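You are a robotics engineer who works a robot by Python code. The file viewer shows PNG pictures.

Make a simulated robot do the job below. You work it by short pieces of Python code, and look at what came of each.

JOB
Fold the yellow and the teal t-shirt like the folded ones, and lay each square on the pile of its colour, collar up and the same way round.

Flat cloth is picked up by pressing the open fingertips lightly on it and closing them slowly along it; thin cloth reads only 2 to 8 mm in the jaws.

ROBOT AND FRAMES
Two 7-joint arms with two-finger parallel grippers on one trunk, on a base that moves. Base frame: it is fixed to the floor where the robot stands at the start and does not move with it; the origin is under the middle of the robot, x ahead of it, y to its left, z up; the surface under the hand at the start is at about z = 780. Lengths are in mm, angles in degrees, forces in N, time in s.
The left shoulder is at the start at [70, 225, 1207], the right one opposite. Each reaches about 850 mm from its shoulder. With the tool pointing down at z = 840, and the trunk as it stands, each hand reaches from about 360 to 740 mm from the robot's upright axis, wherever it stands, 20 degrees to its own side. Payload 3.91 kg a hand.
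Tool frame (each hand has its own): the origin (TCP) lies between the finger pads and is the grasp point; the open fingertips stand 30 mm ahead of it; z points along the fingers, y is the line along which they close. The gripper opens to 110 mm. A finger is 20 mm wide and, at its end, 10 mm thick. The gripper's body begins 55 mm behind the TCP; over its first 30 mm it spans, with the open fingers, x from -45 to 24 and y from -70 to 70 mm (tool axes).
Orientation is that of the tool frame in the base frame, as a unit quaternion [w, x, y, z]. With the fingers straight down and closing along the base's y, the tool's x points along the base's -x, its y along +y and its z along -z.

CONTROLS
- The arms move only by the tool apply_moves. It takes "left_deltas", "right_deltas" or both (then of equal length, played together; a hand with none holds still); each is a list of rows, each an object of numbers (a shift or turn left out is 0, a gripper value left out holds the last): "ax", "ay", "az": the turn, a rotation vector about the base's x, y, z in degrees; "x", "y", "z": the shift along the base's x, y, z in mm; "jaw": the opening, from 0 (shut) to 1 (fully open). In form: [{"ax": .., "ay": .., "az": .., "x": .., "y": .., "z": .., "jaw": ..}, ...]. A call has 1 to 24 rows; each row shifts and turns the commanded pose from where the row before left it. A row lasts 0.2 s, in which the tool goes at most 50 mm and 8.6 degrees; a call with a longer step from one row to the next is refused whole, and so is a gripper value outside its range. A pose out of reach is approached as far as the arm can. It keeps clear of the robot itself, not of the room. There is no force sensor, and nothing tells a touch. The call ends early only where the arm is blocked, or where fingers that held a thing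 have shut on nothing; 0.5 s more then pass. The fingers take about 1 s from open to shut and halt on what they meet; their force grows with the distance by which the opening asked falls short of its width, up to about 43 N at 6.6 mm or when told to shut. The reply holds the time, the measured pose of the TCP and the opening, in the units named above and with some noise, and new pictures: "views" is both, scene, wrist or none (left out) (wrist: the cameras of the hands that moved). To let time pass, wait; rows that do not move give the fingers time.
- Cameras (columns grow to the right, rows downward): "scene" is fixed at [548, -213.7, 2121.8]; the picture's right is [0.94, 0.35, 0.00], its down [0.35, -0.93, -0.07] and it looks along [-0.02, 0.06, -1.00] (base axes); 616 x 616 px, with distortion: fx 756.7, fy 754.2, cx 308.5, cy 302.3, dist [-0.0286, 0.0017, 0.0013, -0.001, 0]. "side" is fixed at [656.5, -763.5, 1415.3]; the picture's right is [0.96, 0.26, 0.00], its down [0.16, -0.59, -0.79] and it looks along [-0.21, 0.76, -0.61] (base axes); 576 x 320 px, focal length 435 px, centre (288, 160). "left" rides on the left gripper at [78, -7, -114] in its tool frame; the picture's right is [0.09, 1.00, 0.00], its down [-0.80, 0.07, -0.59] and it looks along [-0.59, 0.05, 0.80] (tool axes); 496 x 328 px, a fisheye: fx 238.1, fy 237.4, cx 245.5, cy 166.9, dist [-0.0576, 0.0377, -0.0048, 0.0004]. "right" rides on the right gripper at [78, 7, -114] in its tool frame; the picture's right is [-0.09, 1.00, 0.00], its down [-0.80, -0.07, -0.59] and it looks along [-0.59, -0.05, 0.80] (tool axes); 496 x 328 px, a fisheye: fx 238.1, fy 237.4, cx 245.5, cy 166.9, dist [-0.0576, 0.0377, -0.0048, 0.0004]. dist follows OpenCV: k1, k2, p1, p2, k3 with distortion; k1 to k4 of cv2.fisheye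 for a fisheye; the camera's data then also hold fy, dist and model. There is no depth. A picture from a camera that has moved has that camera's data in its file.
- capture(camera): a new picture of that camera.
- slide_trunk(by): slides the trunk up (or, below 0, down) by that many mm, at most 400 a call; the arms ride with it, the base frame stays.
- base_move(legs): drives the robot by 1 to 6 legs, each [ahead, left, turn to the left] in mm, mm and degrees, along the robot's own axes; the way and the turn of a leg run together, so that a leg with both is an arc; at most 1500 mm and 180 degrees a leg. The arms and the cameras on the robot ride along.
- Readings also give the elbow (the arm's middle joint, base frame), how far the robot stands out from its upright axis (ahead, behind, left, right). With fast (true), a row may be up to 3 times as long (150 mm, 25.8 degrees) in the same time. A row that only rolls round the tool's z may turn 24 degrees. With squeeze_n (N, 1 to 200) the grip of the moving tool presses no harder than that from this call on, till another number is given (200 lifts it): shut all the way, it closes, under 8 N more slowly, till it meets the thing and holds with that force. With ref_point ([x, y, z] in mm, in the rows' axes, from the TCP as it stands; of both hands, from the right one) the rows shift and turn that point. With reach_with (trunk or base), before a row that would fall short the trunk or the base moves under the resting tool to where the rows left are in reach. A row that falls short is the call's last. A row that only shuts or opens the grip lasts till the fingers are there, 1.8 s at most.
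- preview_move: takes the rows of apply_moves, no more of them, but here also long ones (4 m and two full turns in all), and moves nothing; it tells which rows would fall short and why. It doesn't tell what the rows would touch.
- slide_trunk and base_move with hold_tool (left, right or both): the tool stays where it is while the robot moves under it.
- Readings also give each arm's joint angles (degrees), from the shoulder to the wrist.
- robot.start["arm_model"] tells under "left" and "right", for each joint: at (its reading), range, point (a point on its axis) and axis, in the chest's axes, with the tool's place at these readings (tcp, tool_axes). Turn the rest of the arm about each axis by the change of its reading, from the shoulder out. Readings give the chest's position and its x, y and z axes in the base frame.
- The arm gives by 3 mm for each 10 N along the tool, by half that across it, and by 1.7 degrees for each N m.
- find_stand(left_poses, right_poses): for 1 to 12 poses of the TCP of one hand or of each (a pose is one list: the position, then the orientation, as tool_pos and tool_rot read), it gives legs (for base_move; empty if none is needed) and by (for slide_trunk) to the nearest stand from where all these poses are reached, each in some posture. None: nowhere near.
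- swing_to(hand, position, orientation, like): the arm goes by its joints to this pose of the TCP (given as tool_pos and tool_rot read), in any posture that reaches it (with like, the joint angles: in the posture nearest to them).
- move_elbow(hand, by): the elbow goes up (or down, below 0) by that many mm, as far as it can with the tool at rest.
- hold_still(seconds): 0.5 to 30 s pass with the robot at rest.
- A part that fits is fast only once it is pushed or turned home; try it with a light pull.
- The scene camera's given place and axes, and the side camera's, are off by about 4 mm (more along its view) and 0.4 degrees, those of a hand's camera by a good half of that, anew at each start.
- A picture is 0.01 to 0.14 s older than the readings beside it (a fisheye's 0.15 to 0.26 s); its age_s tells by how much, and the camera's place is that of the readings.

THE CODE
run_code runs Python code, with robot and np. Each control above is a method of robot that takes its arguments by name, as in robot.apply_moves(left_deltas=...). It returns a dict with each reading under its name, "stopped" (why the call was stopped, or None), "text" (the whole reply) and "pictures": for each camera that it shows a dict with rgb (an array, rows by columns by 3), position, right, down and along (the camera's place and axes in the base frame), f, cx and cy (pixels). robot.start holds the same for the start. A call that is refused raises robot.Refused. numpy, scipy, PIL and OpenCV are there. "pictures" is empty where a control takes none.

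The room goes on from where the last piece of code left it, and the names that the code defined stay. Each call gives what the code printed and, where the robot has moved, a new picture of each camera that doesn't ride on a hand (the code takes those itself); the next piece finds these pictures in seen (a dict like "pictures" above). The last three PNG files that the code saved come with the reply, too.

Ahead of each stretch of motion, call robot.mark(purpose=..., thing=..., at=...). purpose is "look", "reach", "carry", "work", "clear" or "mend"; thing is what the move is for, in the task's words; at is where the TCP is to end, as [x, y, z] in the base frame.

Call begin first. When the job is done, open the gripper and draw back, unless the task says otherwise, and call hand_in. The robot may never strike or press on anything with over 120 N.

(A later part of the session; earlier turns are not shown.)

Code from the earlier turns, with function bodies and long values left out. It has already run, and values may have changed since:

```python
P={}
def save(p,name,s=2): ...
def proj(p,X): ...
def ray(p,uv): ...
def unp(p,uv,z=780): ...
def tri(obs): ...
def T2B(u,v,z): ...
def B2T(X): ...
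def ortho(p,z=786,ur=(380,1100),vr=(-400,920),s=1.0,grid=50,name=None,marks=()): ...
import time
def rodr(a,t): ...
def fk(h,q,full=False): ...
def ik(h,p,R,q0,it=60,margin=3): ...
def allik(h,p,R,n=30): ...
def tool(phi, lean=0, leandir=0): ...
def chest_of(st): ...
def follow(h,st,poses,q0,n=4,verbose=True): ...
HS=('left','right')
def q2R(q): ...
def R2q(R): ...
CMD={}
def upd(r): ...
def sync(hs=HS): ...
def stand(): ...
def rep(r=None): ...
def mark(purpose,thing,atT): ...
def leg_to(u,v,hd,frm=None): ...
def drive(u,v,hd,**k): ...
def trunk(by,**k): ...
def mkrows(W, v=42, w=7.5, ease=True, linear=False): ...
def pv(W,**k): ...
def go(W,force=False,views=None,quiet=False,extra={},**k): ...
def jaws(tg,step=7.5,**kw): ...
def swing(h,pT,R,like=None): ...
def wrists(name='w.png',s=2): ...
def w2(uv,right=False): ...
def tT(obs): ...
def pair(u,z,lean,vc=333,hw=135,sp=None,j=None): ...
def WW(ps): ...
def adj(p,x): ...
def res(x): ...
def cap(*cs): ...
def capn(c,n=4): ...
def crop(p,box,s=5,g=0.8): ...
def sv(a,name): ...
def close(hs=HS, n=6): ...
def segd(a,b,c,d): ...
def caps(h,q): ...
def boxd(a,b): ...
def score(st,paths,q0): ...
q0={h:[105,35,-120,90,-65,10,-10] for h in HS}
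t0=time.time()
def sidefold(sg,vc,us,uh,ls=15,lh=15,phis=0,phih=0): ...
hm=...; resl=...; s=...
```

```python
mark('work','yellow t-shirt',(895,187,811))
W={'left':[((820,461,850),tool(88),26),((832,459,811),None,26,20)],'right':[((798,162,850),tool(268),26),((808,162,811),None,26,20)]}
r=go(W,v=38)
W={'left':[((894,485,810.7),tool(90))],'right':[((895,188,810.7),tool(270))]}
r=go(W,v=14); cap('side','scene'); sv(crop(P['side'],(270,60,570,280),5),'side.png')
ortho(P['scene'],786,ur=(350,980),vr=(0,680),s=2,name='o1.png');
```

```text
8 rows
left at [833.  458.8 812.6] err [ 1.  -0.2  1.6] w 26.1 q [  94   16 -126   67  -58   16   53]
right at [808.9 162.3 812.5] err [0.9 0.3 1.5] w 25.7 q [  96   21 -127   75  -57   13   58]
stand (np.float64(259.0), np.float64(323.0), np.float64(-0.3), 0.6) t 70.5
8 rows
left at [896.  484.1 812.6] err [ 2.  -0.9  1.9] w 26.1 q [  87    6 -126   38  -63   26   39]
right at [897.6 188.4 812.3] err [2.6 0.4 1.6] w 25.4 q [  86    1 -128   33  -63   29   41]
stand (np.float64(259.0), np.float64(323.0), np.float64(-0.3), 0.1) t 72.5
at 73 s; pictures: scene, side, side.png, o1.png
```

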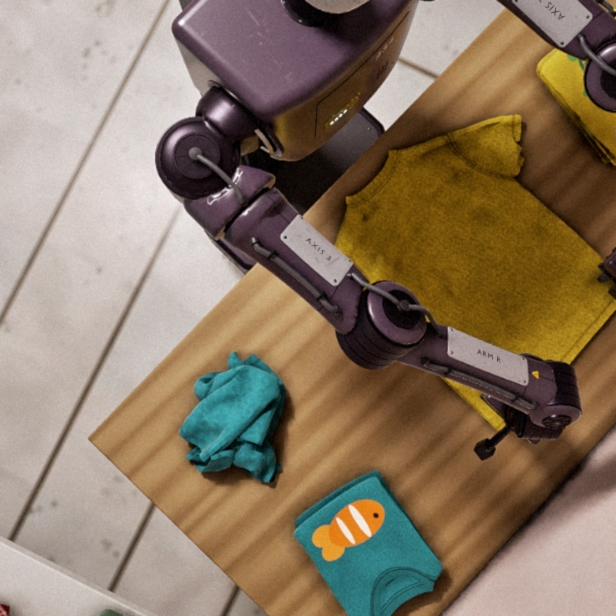

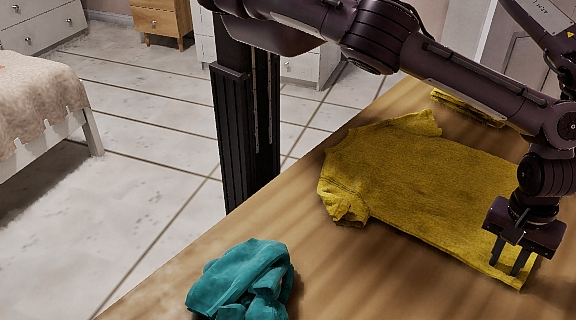

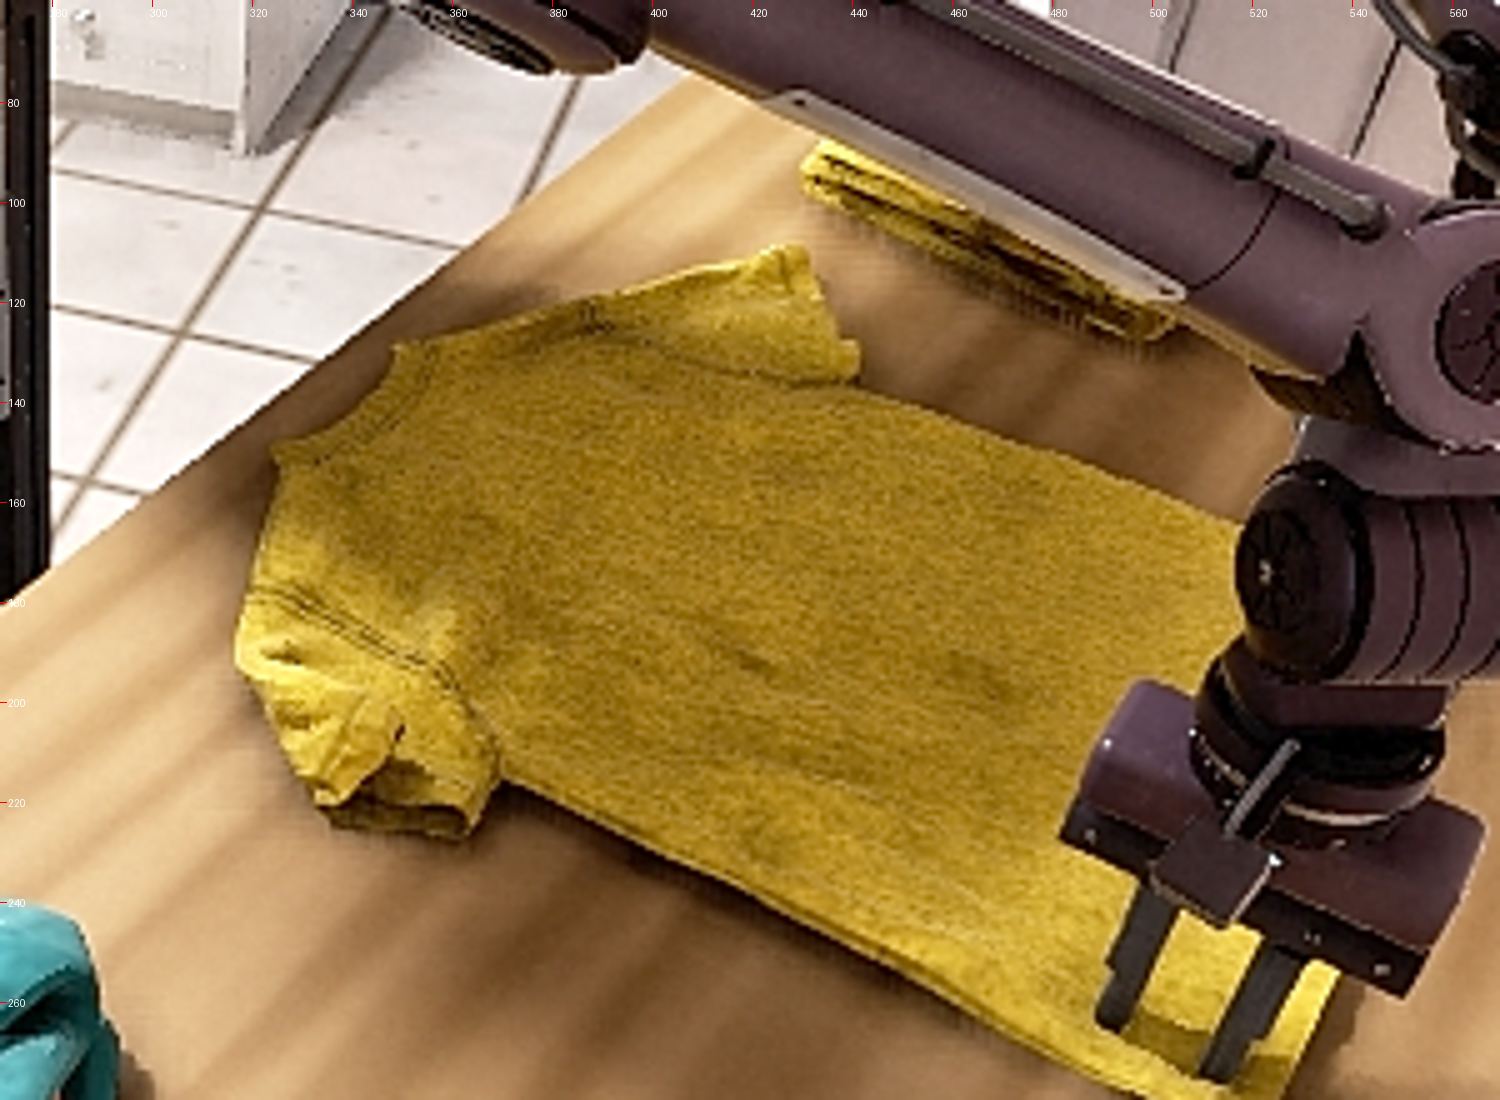

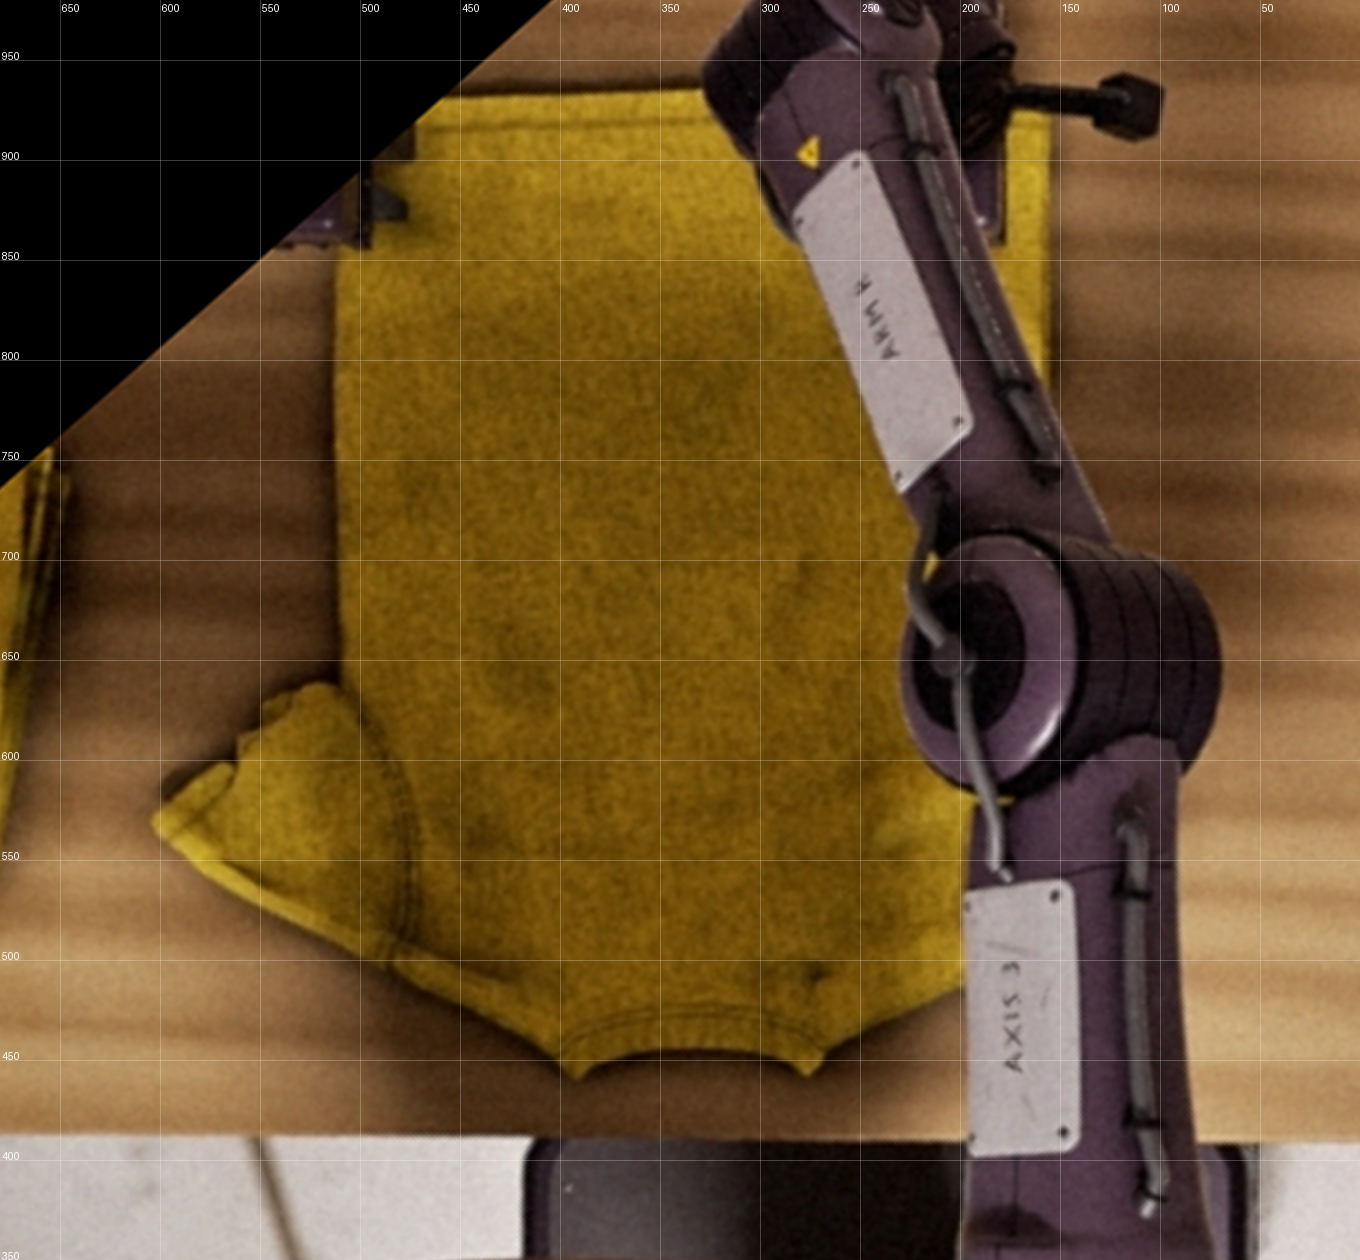

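```python
for ls,lh in ((0,0),(10,0),(20,0),(0,10)):
  resl=[]
  for roles in (('right','left'),('left','right')):
    s,hm=sidefold(-1,334,570,912,ls,lh)
    hds,dvs=((range(-60,-19,8),range(0,241,30)) if roles[0]=='right' else (range(20,61,8),range(-420,-179,30)))
    for hd in hds:
      for dv in dvs:
        for dz in (-50,-90):
          m,Q=score((280,334+dv,hd,dz),{roles[0]:s,roles[1]:hm},q0)
          if Q is not None: resl.append((round(m),roles[0],hd,dv,dz))
  print(ls,lh,sorted(resl,reverse=True)[:24])
```

```text
0 0 [(62, 'right', -52, 150, -90), (60, 'right', -36, 60, -90), (60, 'left', 44, -330, -90), (56, 'right', -52, 150, -50), (55, 'left', 44, -330, -50), (54, 'right', -36, 60, -50), (52, 'left', 28, -240, -90), (50, 'right', -44, 120, -90), (46, 'left', 28, -240, -50), (45, 'left', 52, -390, -90), (44, 'right', -60, 210, -90), (44, 'left', 36, -300, -90), (42, 'right', -28, 30, -90), (42, 'right', -44, 120, -50), (40, 'left', 52, -390, -50), (38, 'left', 36, -300, -50), (37, 'right', -60, 210, -50), (33, 'right', -28, 30, -50), (31, 'right', -36, 90, -90), (31, 'right', -52, 180, -90), (29, 'left', 44, -360, -90), (29, 'left', 20, -210, -90), (23, 'right', -52, 180, -50), (22, 'left', 44, -360, -50)]
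10 0 [(60, 'left', 44, -330, -90), (55, 'left', 44, -330, -50), (52, 'left', 28, -240, -90), (46, 'left', 28, -240, -50), (45, 'left', 52, -390, -90), (44, 'left', 36, -300, -90), (40, 'left', 52, -390, -50), (38, 'left', 36, -300, -50), (29, 'left', 44, -360, -90), (29, 'left', 20, -210, -90), (22, 'left', 44, -360, -50), (21, 'left', 28, -270, -90), (21, 'left', 20, -210, -50), (13, 'left', 28, -270, -50), (12, 'right', -44, 150, -90), (10, 'left', 52, -420, -90), (9, 'left', 36, -330, -90)]
20 0 [(60, 'left', 44, -330, -90), (55, 'left', 44, -330, -50), (52, 'left', 28, -240, -90), (46, 'left', 28, -240, -50), (45, 'left', 52, -390, -90), (44, 'left', 36, -300, -90), (40, 'left', 52, -390, -50), (38, 'left', 36, -300, -50), (29, 'left', 44, -360, -90), (29, 'left', 20, -210, -90), (22, 'left', 44, -360, -50), (21, 'left', 28, -270, -90), (21, 'left', 20, -210, -50), (13, 'left', 28, -270, -50), (10, 'left', 52, -420, -90), (9, 'left', 36, -330, -90)]
0 10 [(62, 'right', -52, 150, -90), (60, 'right', -36, 60, -90), (56, 'right', -52, 150, -50), (54, 'right', -36, 60, -50), (50, 'right', -44, 120, -90), (44, 'right', -60, 210, -90), (42, 'right', -28, 30, -90), (42, 'right', -44, 120, -50), (37, 'right', -60, 210, -50), (33, 'right', -28, 30, -50), (31, 'right', -36, 90, -90), (31, 'right', -52, 180, -90), (23, 'right', -52, 180, -50), (21, 'right', -36, 90, -50), (15, 'right', -20, 0, -90), (12, 'right', -44, 150, -90), (10, 'right', -20, 0, -50), (8, 'right', -28, 60, -90), (8, 'right', -60, 240, -90), (4, 'right', -44, 150, -50)]
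at 73 s; pictures: none, as the robot has not moved
```

```python
def tocur(st,pT,R):
    # pose wanted at stand st -> the same robot-relative pose at the present stand
    c1,R1=chest_of(st); c0,R0_=chest_of(stand()); M=R0_@R1.T
    return tuple(B2T(c0+M@(T2B(*pT)-c1))),M@R
def Wcur(st,W):
    out={}
    for h in W:
        out[h]=[];R=None;p=None
        for wp in W[h]:
            p=wp[0] if wp[0] is not None else p; R=wp[1] if len(wp)>1 and wp[1] is not None else R
            out[h].append(tocur(st,p,R)+tuple(wp[2:]))
    return out
def cat(*Ws): return {h:sum([list(W[h]) for W in Ws],[]) for h in Ws[0]}
lift={'left':[((894,485,860),tool(90))],'right':[((895,188,860),tool(270))]}
for st_ in [(280,334+95,-44,0),(280,334+70,-38,0),(280,334+130,-50,0),(280,334+70,-38,-50)]:
  for ph in (0,180):
    s,hm=sidefold(-1,334,570,910,0,0,ph,ph)
    pre={'right':[((570,334-255,900),tool(ph))],'left':[((890,334-150,890),tool(ph))]}
    W=cat(lift,Wcur(st_,cat(pre,{'right':s,'left':hm})))
    print(st_,ph,pv(W))
```

```text
(280, 429, -44, 0) 0 (36, 'every row is in reach')
(280, 429, -44, 0) 180 (36, 'every row is in reach')
(280, 404, -38, 0) 0 (35, 'every row is in reach')
(280, 404, -38, 0) 180 (35, 'every row is in reach')
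(280, 464, -50, 0) 0 (37, 'every row is in reach')
(280, 464, -50, 0) 180 (37, 'every row is in reach')
(280, 404, -38, -50) 0 (35, 'every row is in reach')
(280, 404, -38, -50) 180 (35, 'every row is in reach')
at 73 s; pictures: scene, side
```

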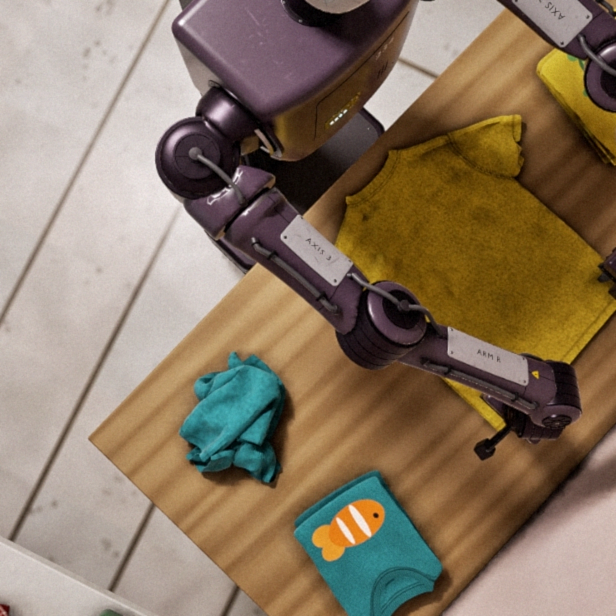

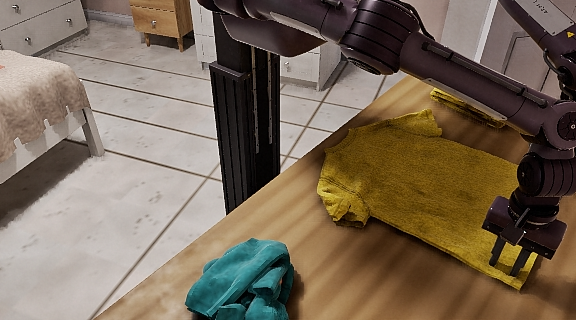

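```python
stA=(279,334+75,-39,0)
mark('reach','yellow t-shirt',(570,85,812))
pre={'right':[((560,334-245,900),tool(180),50)],'left':[((895,334-155,880),tool(0),46)]}
r=go(cat({'left':[((890,483,850),tool(85))],'right':[((890,190,850),tool(266))]},Wcur(stA,pre)))
r=drive(*stA[:3])
L=capn('left');Rr=capn('right');cap('scene','side')
wrists(); sv(crop(P['side'],(270,60,570,280),5),'side.png')
a=ortho(L,784,ur=(820,1000),vr=(90,270),s=4,grid=20);b=ortho(Rr,792,ur=(480,660),vr=(20,200),s=4,grid=20)
sv(np.hstack([a,b]),'o1.png')
```

```text
9 rows
left at [883.4 528.7 879.8] err [-0.2  0.1 -0.3] w 46.0 q [ 100   18 -128   57  -64   26   -9]
right at [679.6 248.9 900.6] err [ 1.2 -0.   0.5] w 49.5 q [ 102   25 -112  108  -71    5  133]
stand (np.float64(259.0), np.float64(323.0), np.float64(-0.3), 0.8) t 75.4
left at [894.4 180.6 879.7] err [0. 0. 0.] w 46.0 q [ 100   18 -128   57  -64   26   -9]
right at [560.5  89.2 900.6] err [0. 0. 0.] w 49.5 q [ 102   25 -112  109  -71    5  133]
stand (np.float64(274.3), np.float64(412.5), np.float64(-38.8), 0.9) t 77.7
at 78 s; pictures: scene, side, w.png, side.png, o1.png
```

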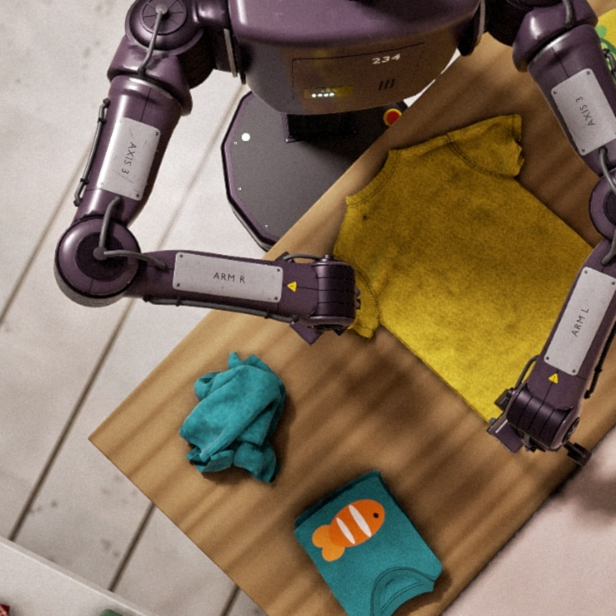

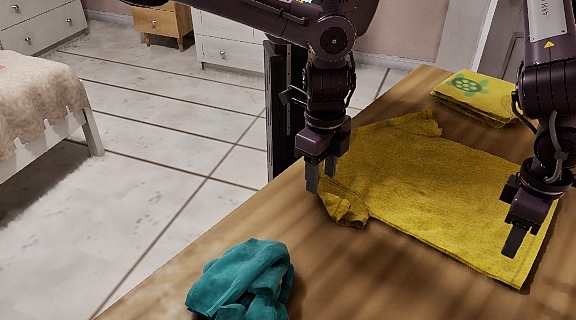

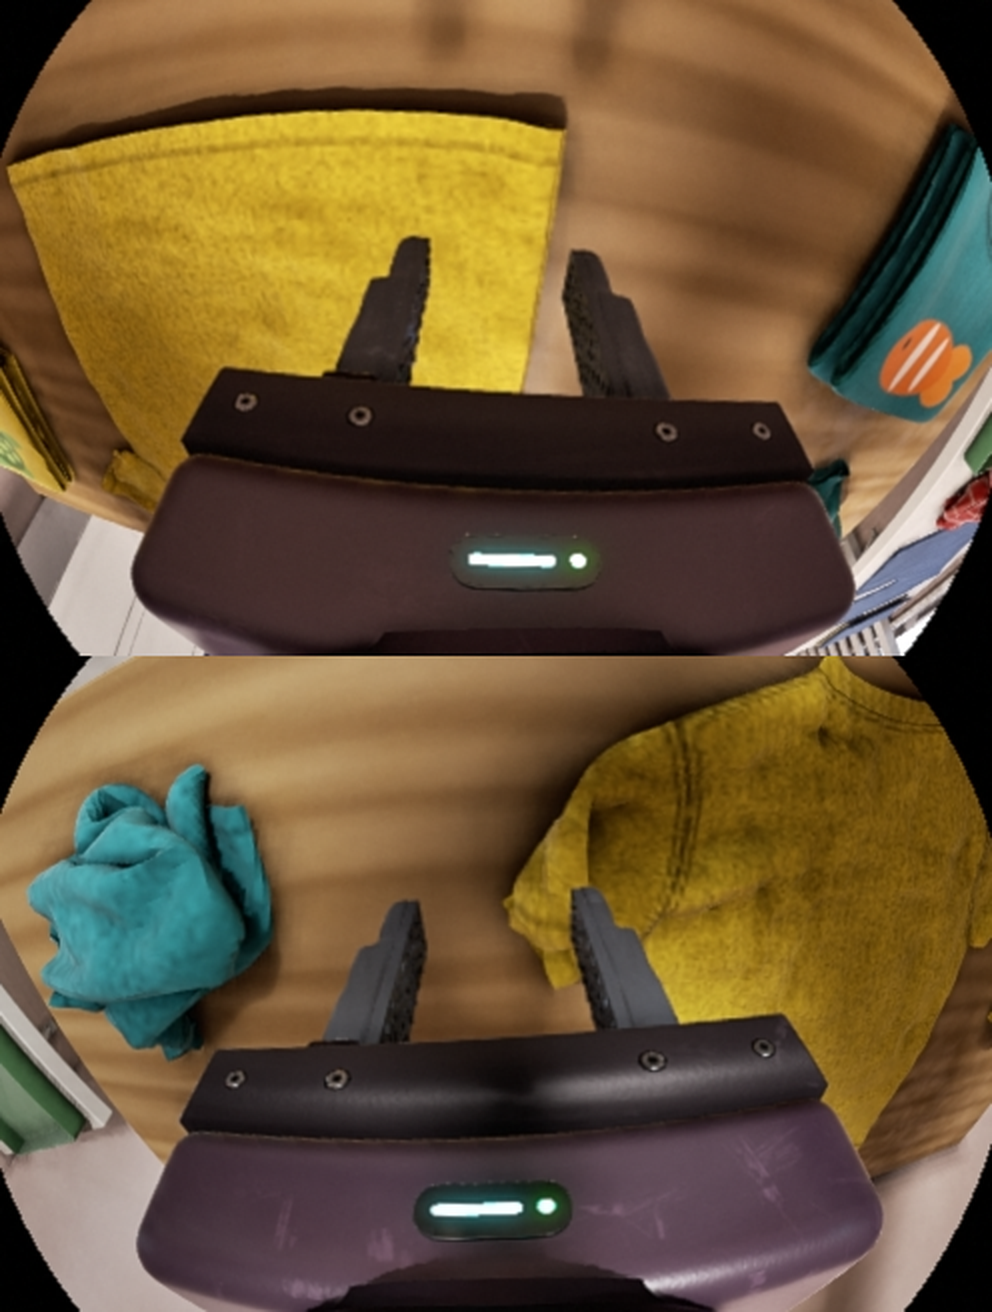

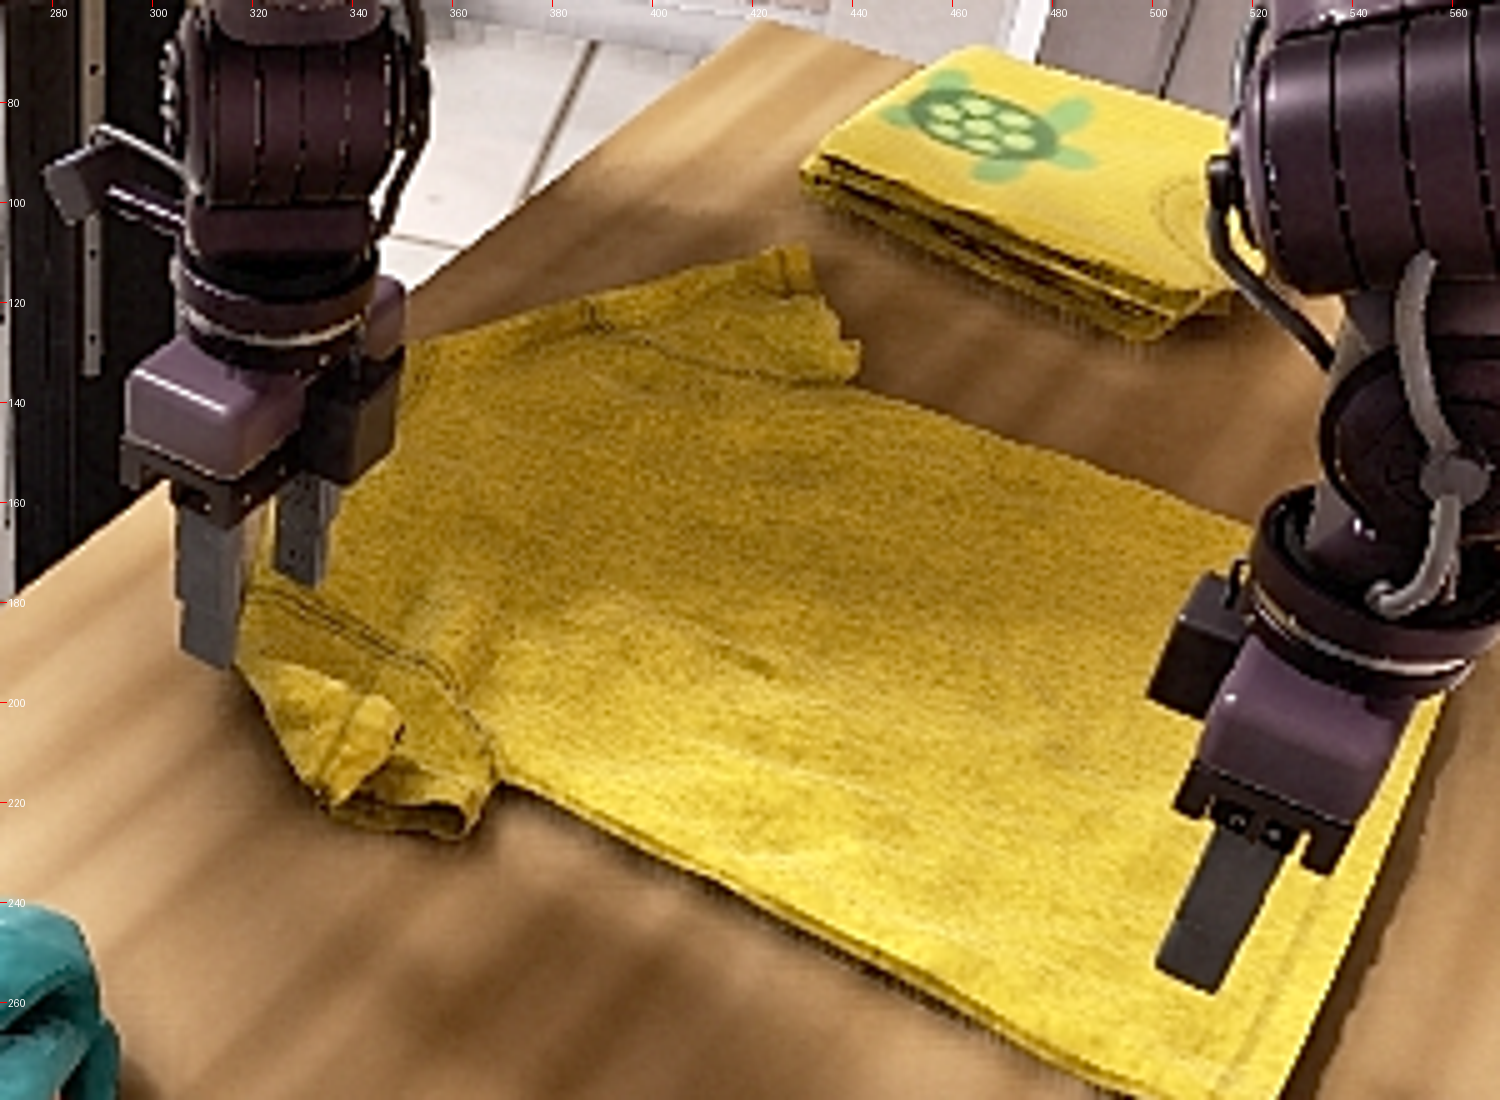

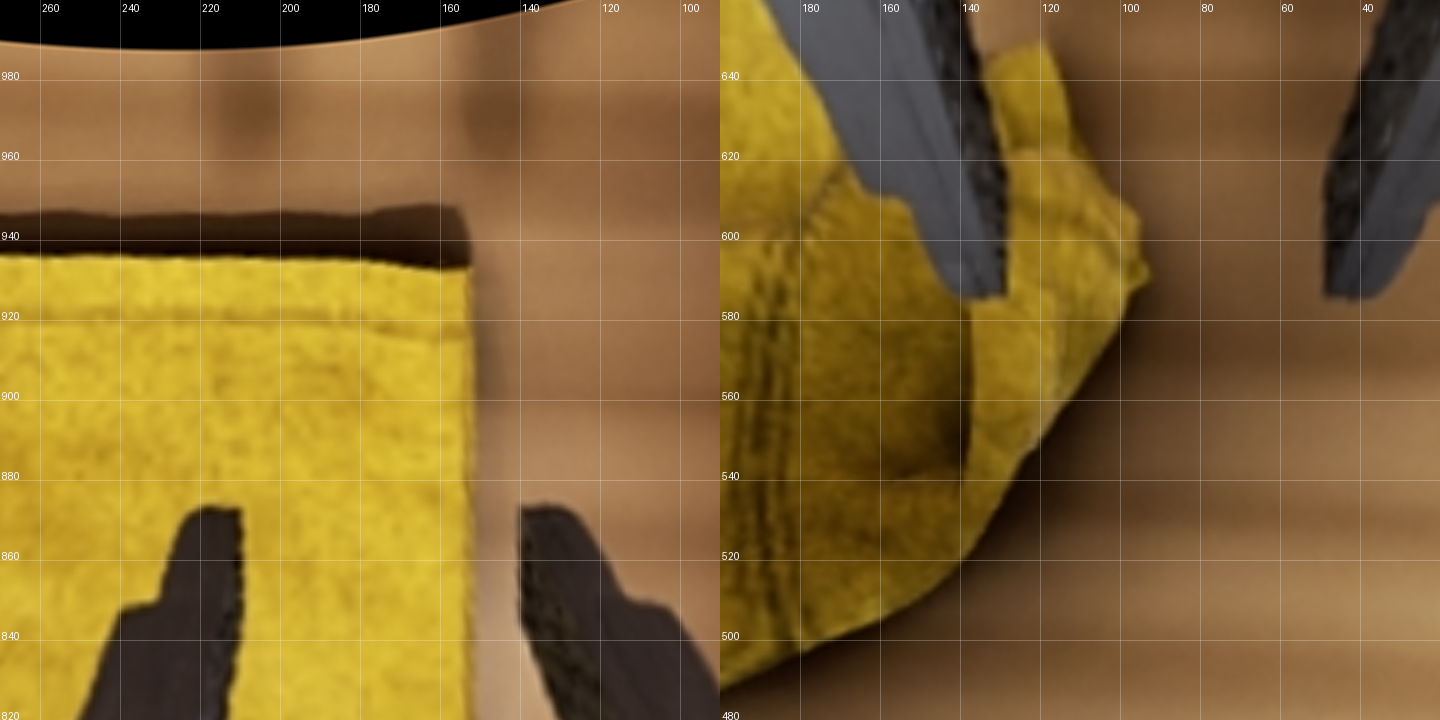

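```python
W={'right':[((578,178,850),None,46),((580,182,817.5),None,46,20),((574,125,817.5),None,46,18),((569,76,817.5),None,46,18)],
   'left':[((905,174,868),),((912,171,850),),((915,169,832),),((916,169,818),)]}
r=go(W,v=35); wrists(); cap('side'); sv(crop(P['side'],(270,100,576,320),5),'side.png')
```

```text
12 rows
left at [916.3 168.3 818.9] err [ 0.3 -0.7  0.9] w 46.0 q [  86    8 -128   33  -63   29  -18]
right at [568.9  75.8 817.3] err [-0.1 -0.2 -0.2] w 45.6 q [  93   22 -119   98  -62   -1  127]
stand (np.float64(274.3), np.float64(412.6), np.float64(-38.8), 5.8) t 81.2
at 81 s; pictures: scene, side, w.png, side.png
```

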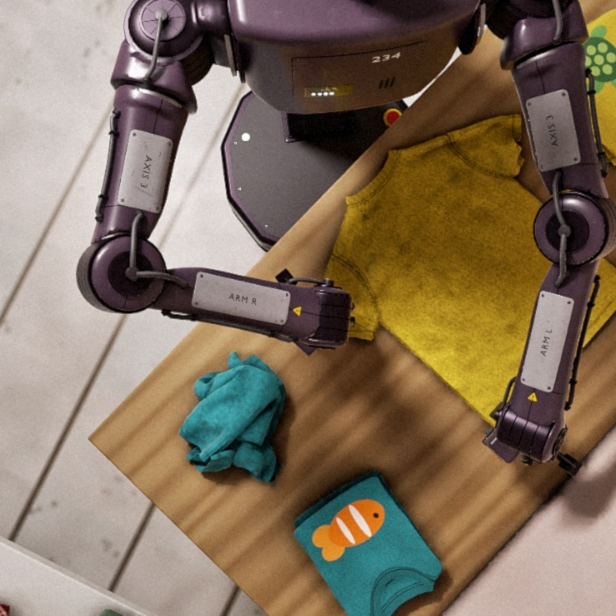

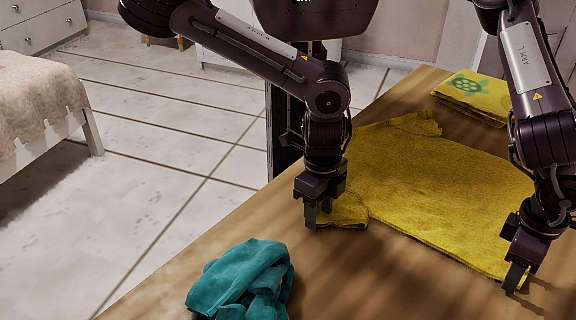

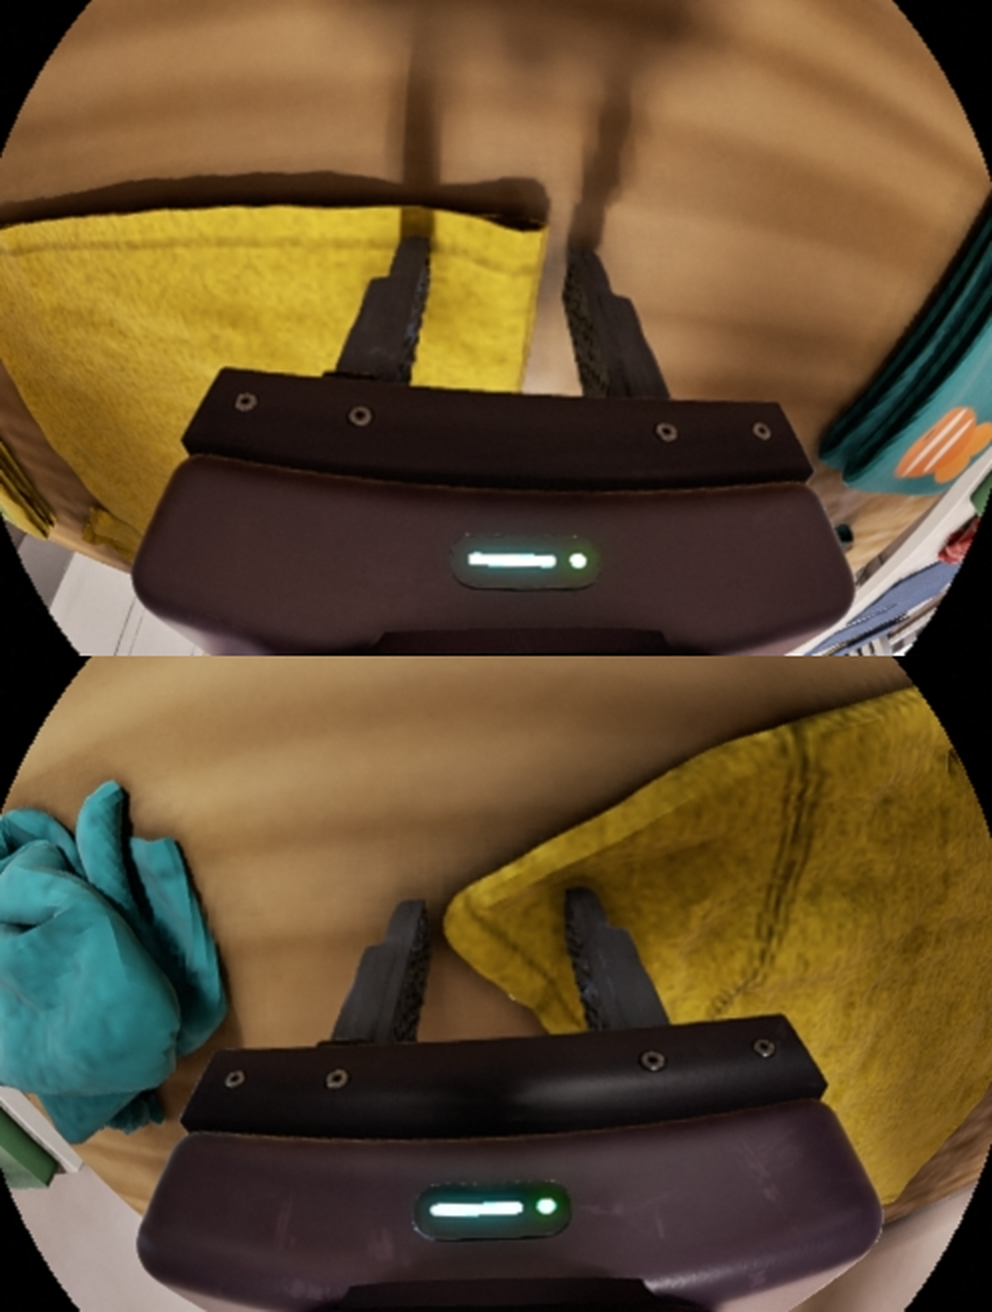

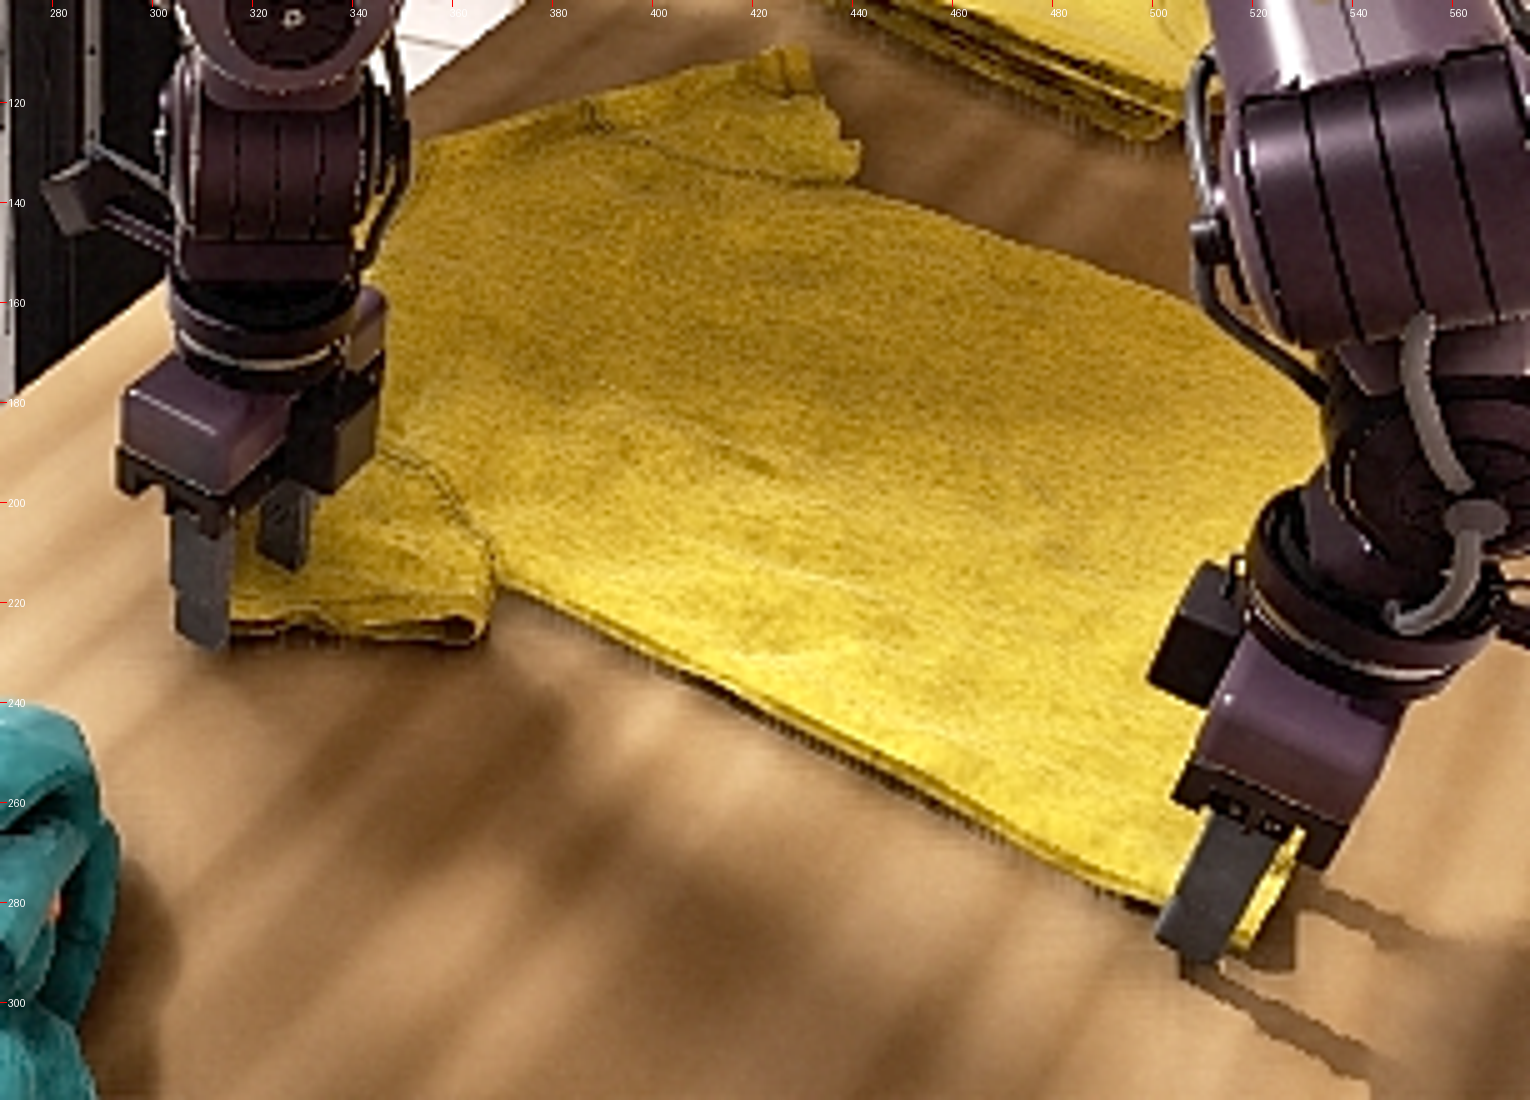

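```python
def pinch(dirs,step=7.0,frac=1.0):
    # dirs: hand -> (du,dv) unit direction toward the finger that stays put (or None)
    rows={};m=int(np.clip(np.ceil(max(CMD[h][2] for h in dirs)/step),3,16))
    for h,d in dirs.items():
        j=CMD[h][2]; sh=np.zeros(3) if d is None else T2B(d[0],d[1],0)*(j-5)/2*frac
        rows[h]=[]
        for i in range(m+1):
            s=sh/m if i>0 else sh*0
            rows[h].append(dict(jaw=float(max(0,j*(1-(i+1)/m))/110),x=float(s[0]),y=float(s[1])))
        rows[h]+=[dict(z=0.0)]*2
        CMD[h]=[CMD[h][0]+sh,CMD[h][1],0.]
    r=robot.apply_moves(**{h+'_deltas':rows[h] for h in dirs}); upd(r); rep(r); return r
r=go({'right':[((569,77,810.8),)],'left':[((916,169,810.3),)]},v=5,ease=False)
r=pinch({'left':(0,1),'right':(0,1)}); wrists()
```

```text
2 rows
left at [916.4 168.4 812.5] err [ 0.4 -0.6  2.2] w 46.0 q [  85    7 -129   31  -63   30  -18]
right at [568.9  77.  812.3] err [-0.1 -0.   1.5] w 45.6 q [  92   21 -119   98  -62   -2  127]
stand (np.float64(274.3), np.float64(412.6), np.float64(-38.8), 5.9) t 82.1
left at [915.3 187.9 812.5] err [-0.7 -1.6  2.2] w 4.3 q [  87   14 -125   40  -63   24  -18]
right at [568.5  96.3 812.4] err [-0.5 -1.2  1.6] w 2.3 q [  92   20 -118   99  -62   -3  129]
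stand (np.float64(274.2), np.float64(412.5), np.float64(-38.8), 5.8) t 89.1
at 89 s; pictures: scene, side, w.png
```

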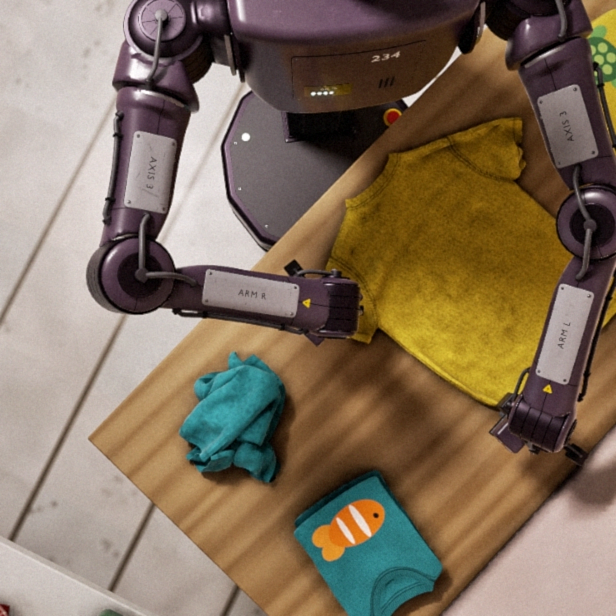

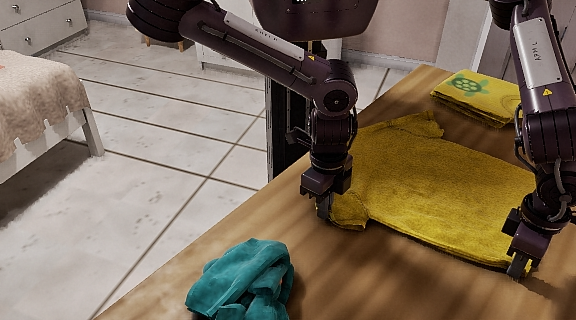

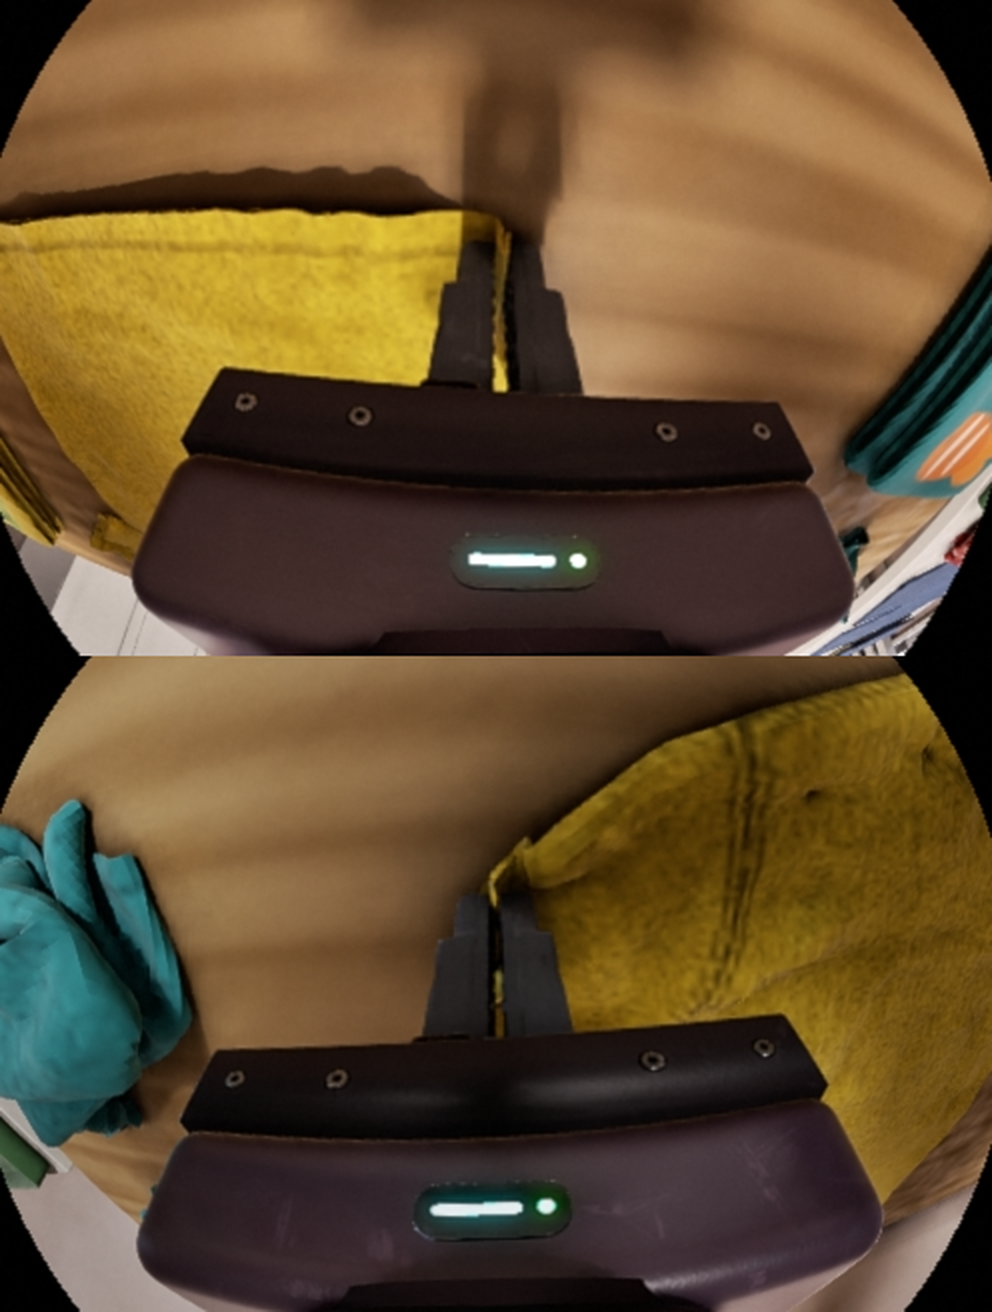

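```python
mark('work','yellow t-shirt',(569,366,828))
W={'right':[((569,104,845),),((569,143,897),),((569,234,932),),((569,327,897),),((569,366,830),)],
   'left':[((916,193,828),),((916,207,846),),((916,241,860),),((916,275,850),tool(0,4,270)),((916,290,830),tool(0,8,270))]}
print(pv(W,v=28))
r=go(W,v=28); wrists(); cap('side','scene'); sv(crop(P['side'],(270,100,576,320),5),'side.png')
ortho(P['scene'],790,ur=(380,980),vr=(50,650),s=2,name='o1.png');
```

```text
(15, 'every row is in reach')
15 rows
left at [916.4 289.7 829.8] err [ 0.4 -0.3 -0.2] w 3.9 q [  93   44 -120   74  -56   12  -18]
right at [568.4 366.1 829.7] err [-0.6  0.1 -0.3] w 2.3 q [  87  -19 -110   93  -71   -4  163]
stand (np.float64(274.3), np.float64(412.6), np.float64(-38.8), 7.0) t 93.2
at 93 s; pictures: scene, side, w.png, side.png, o1.png
```

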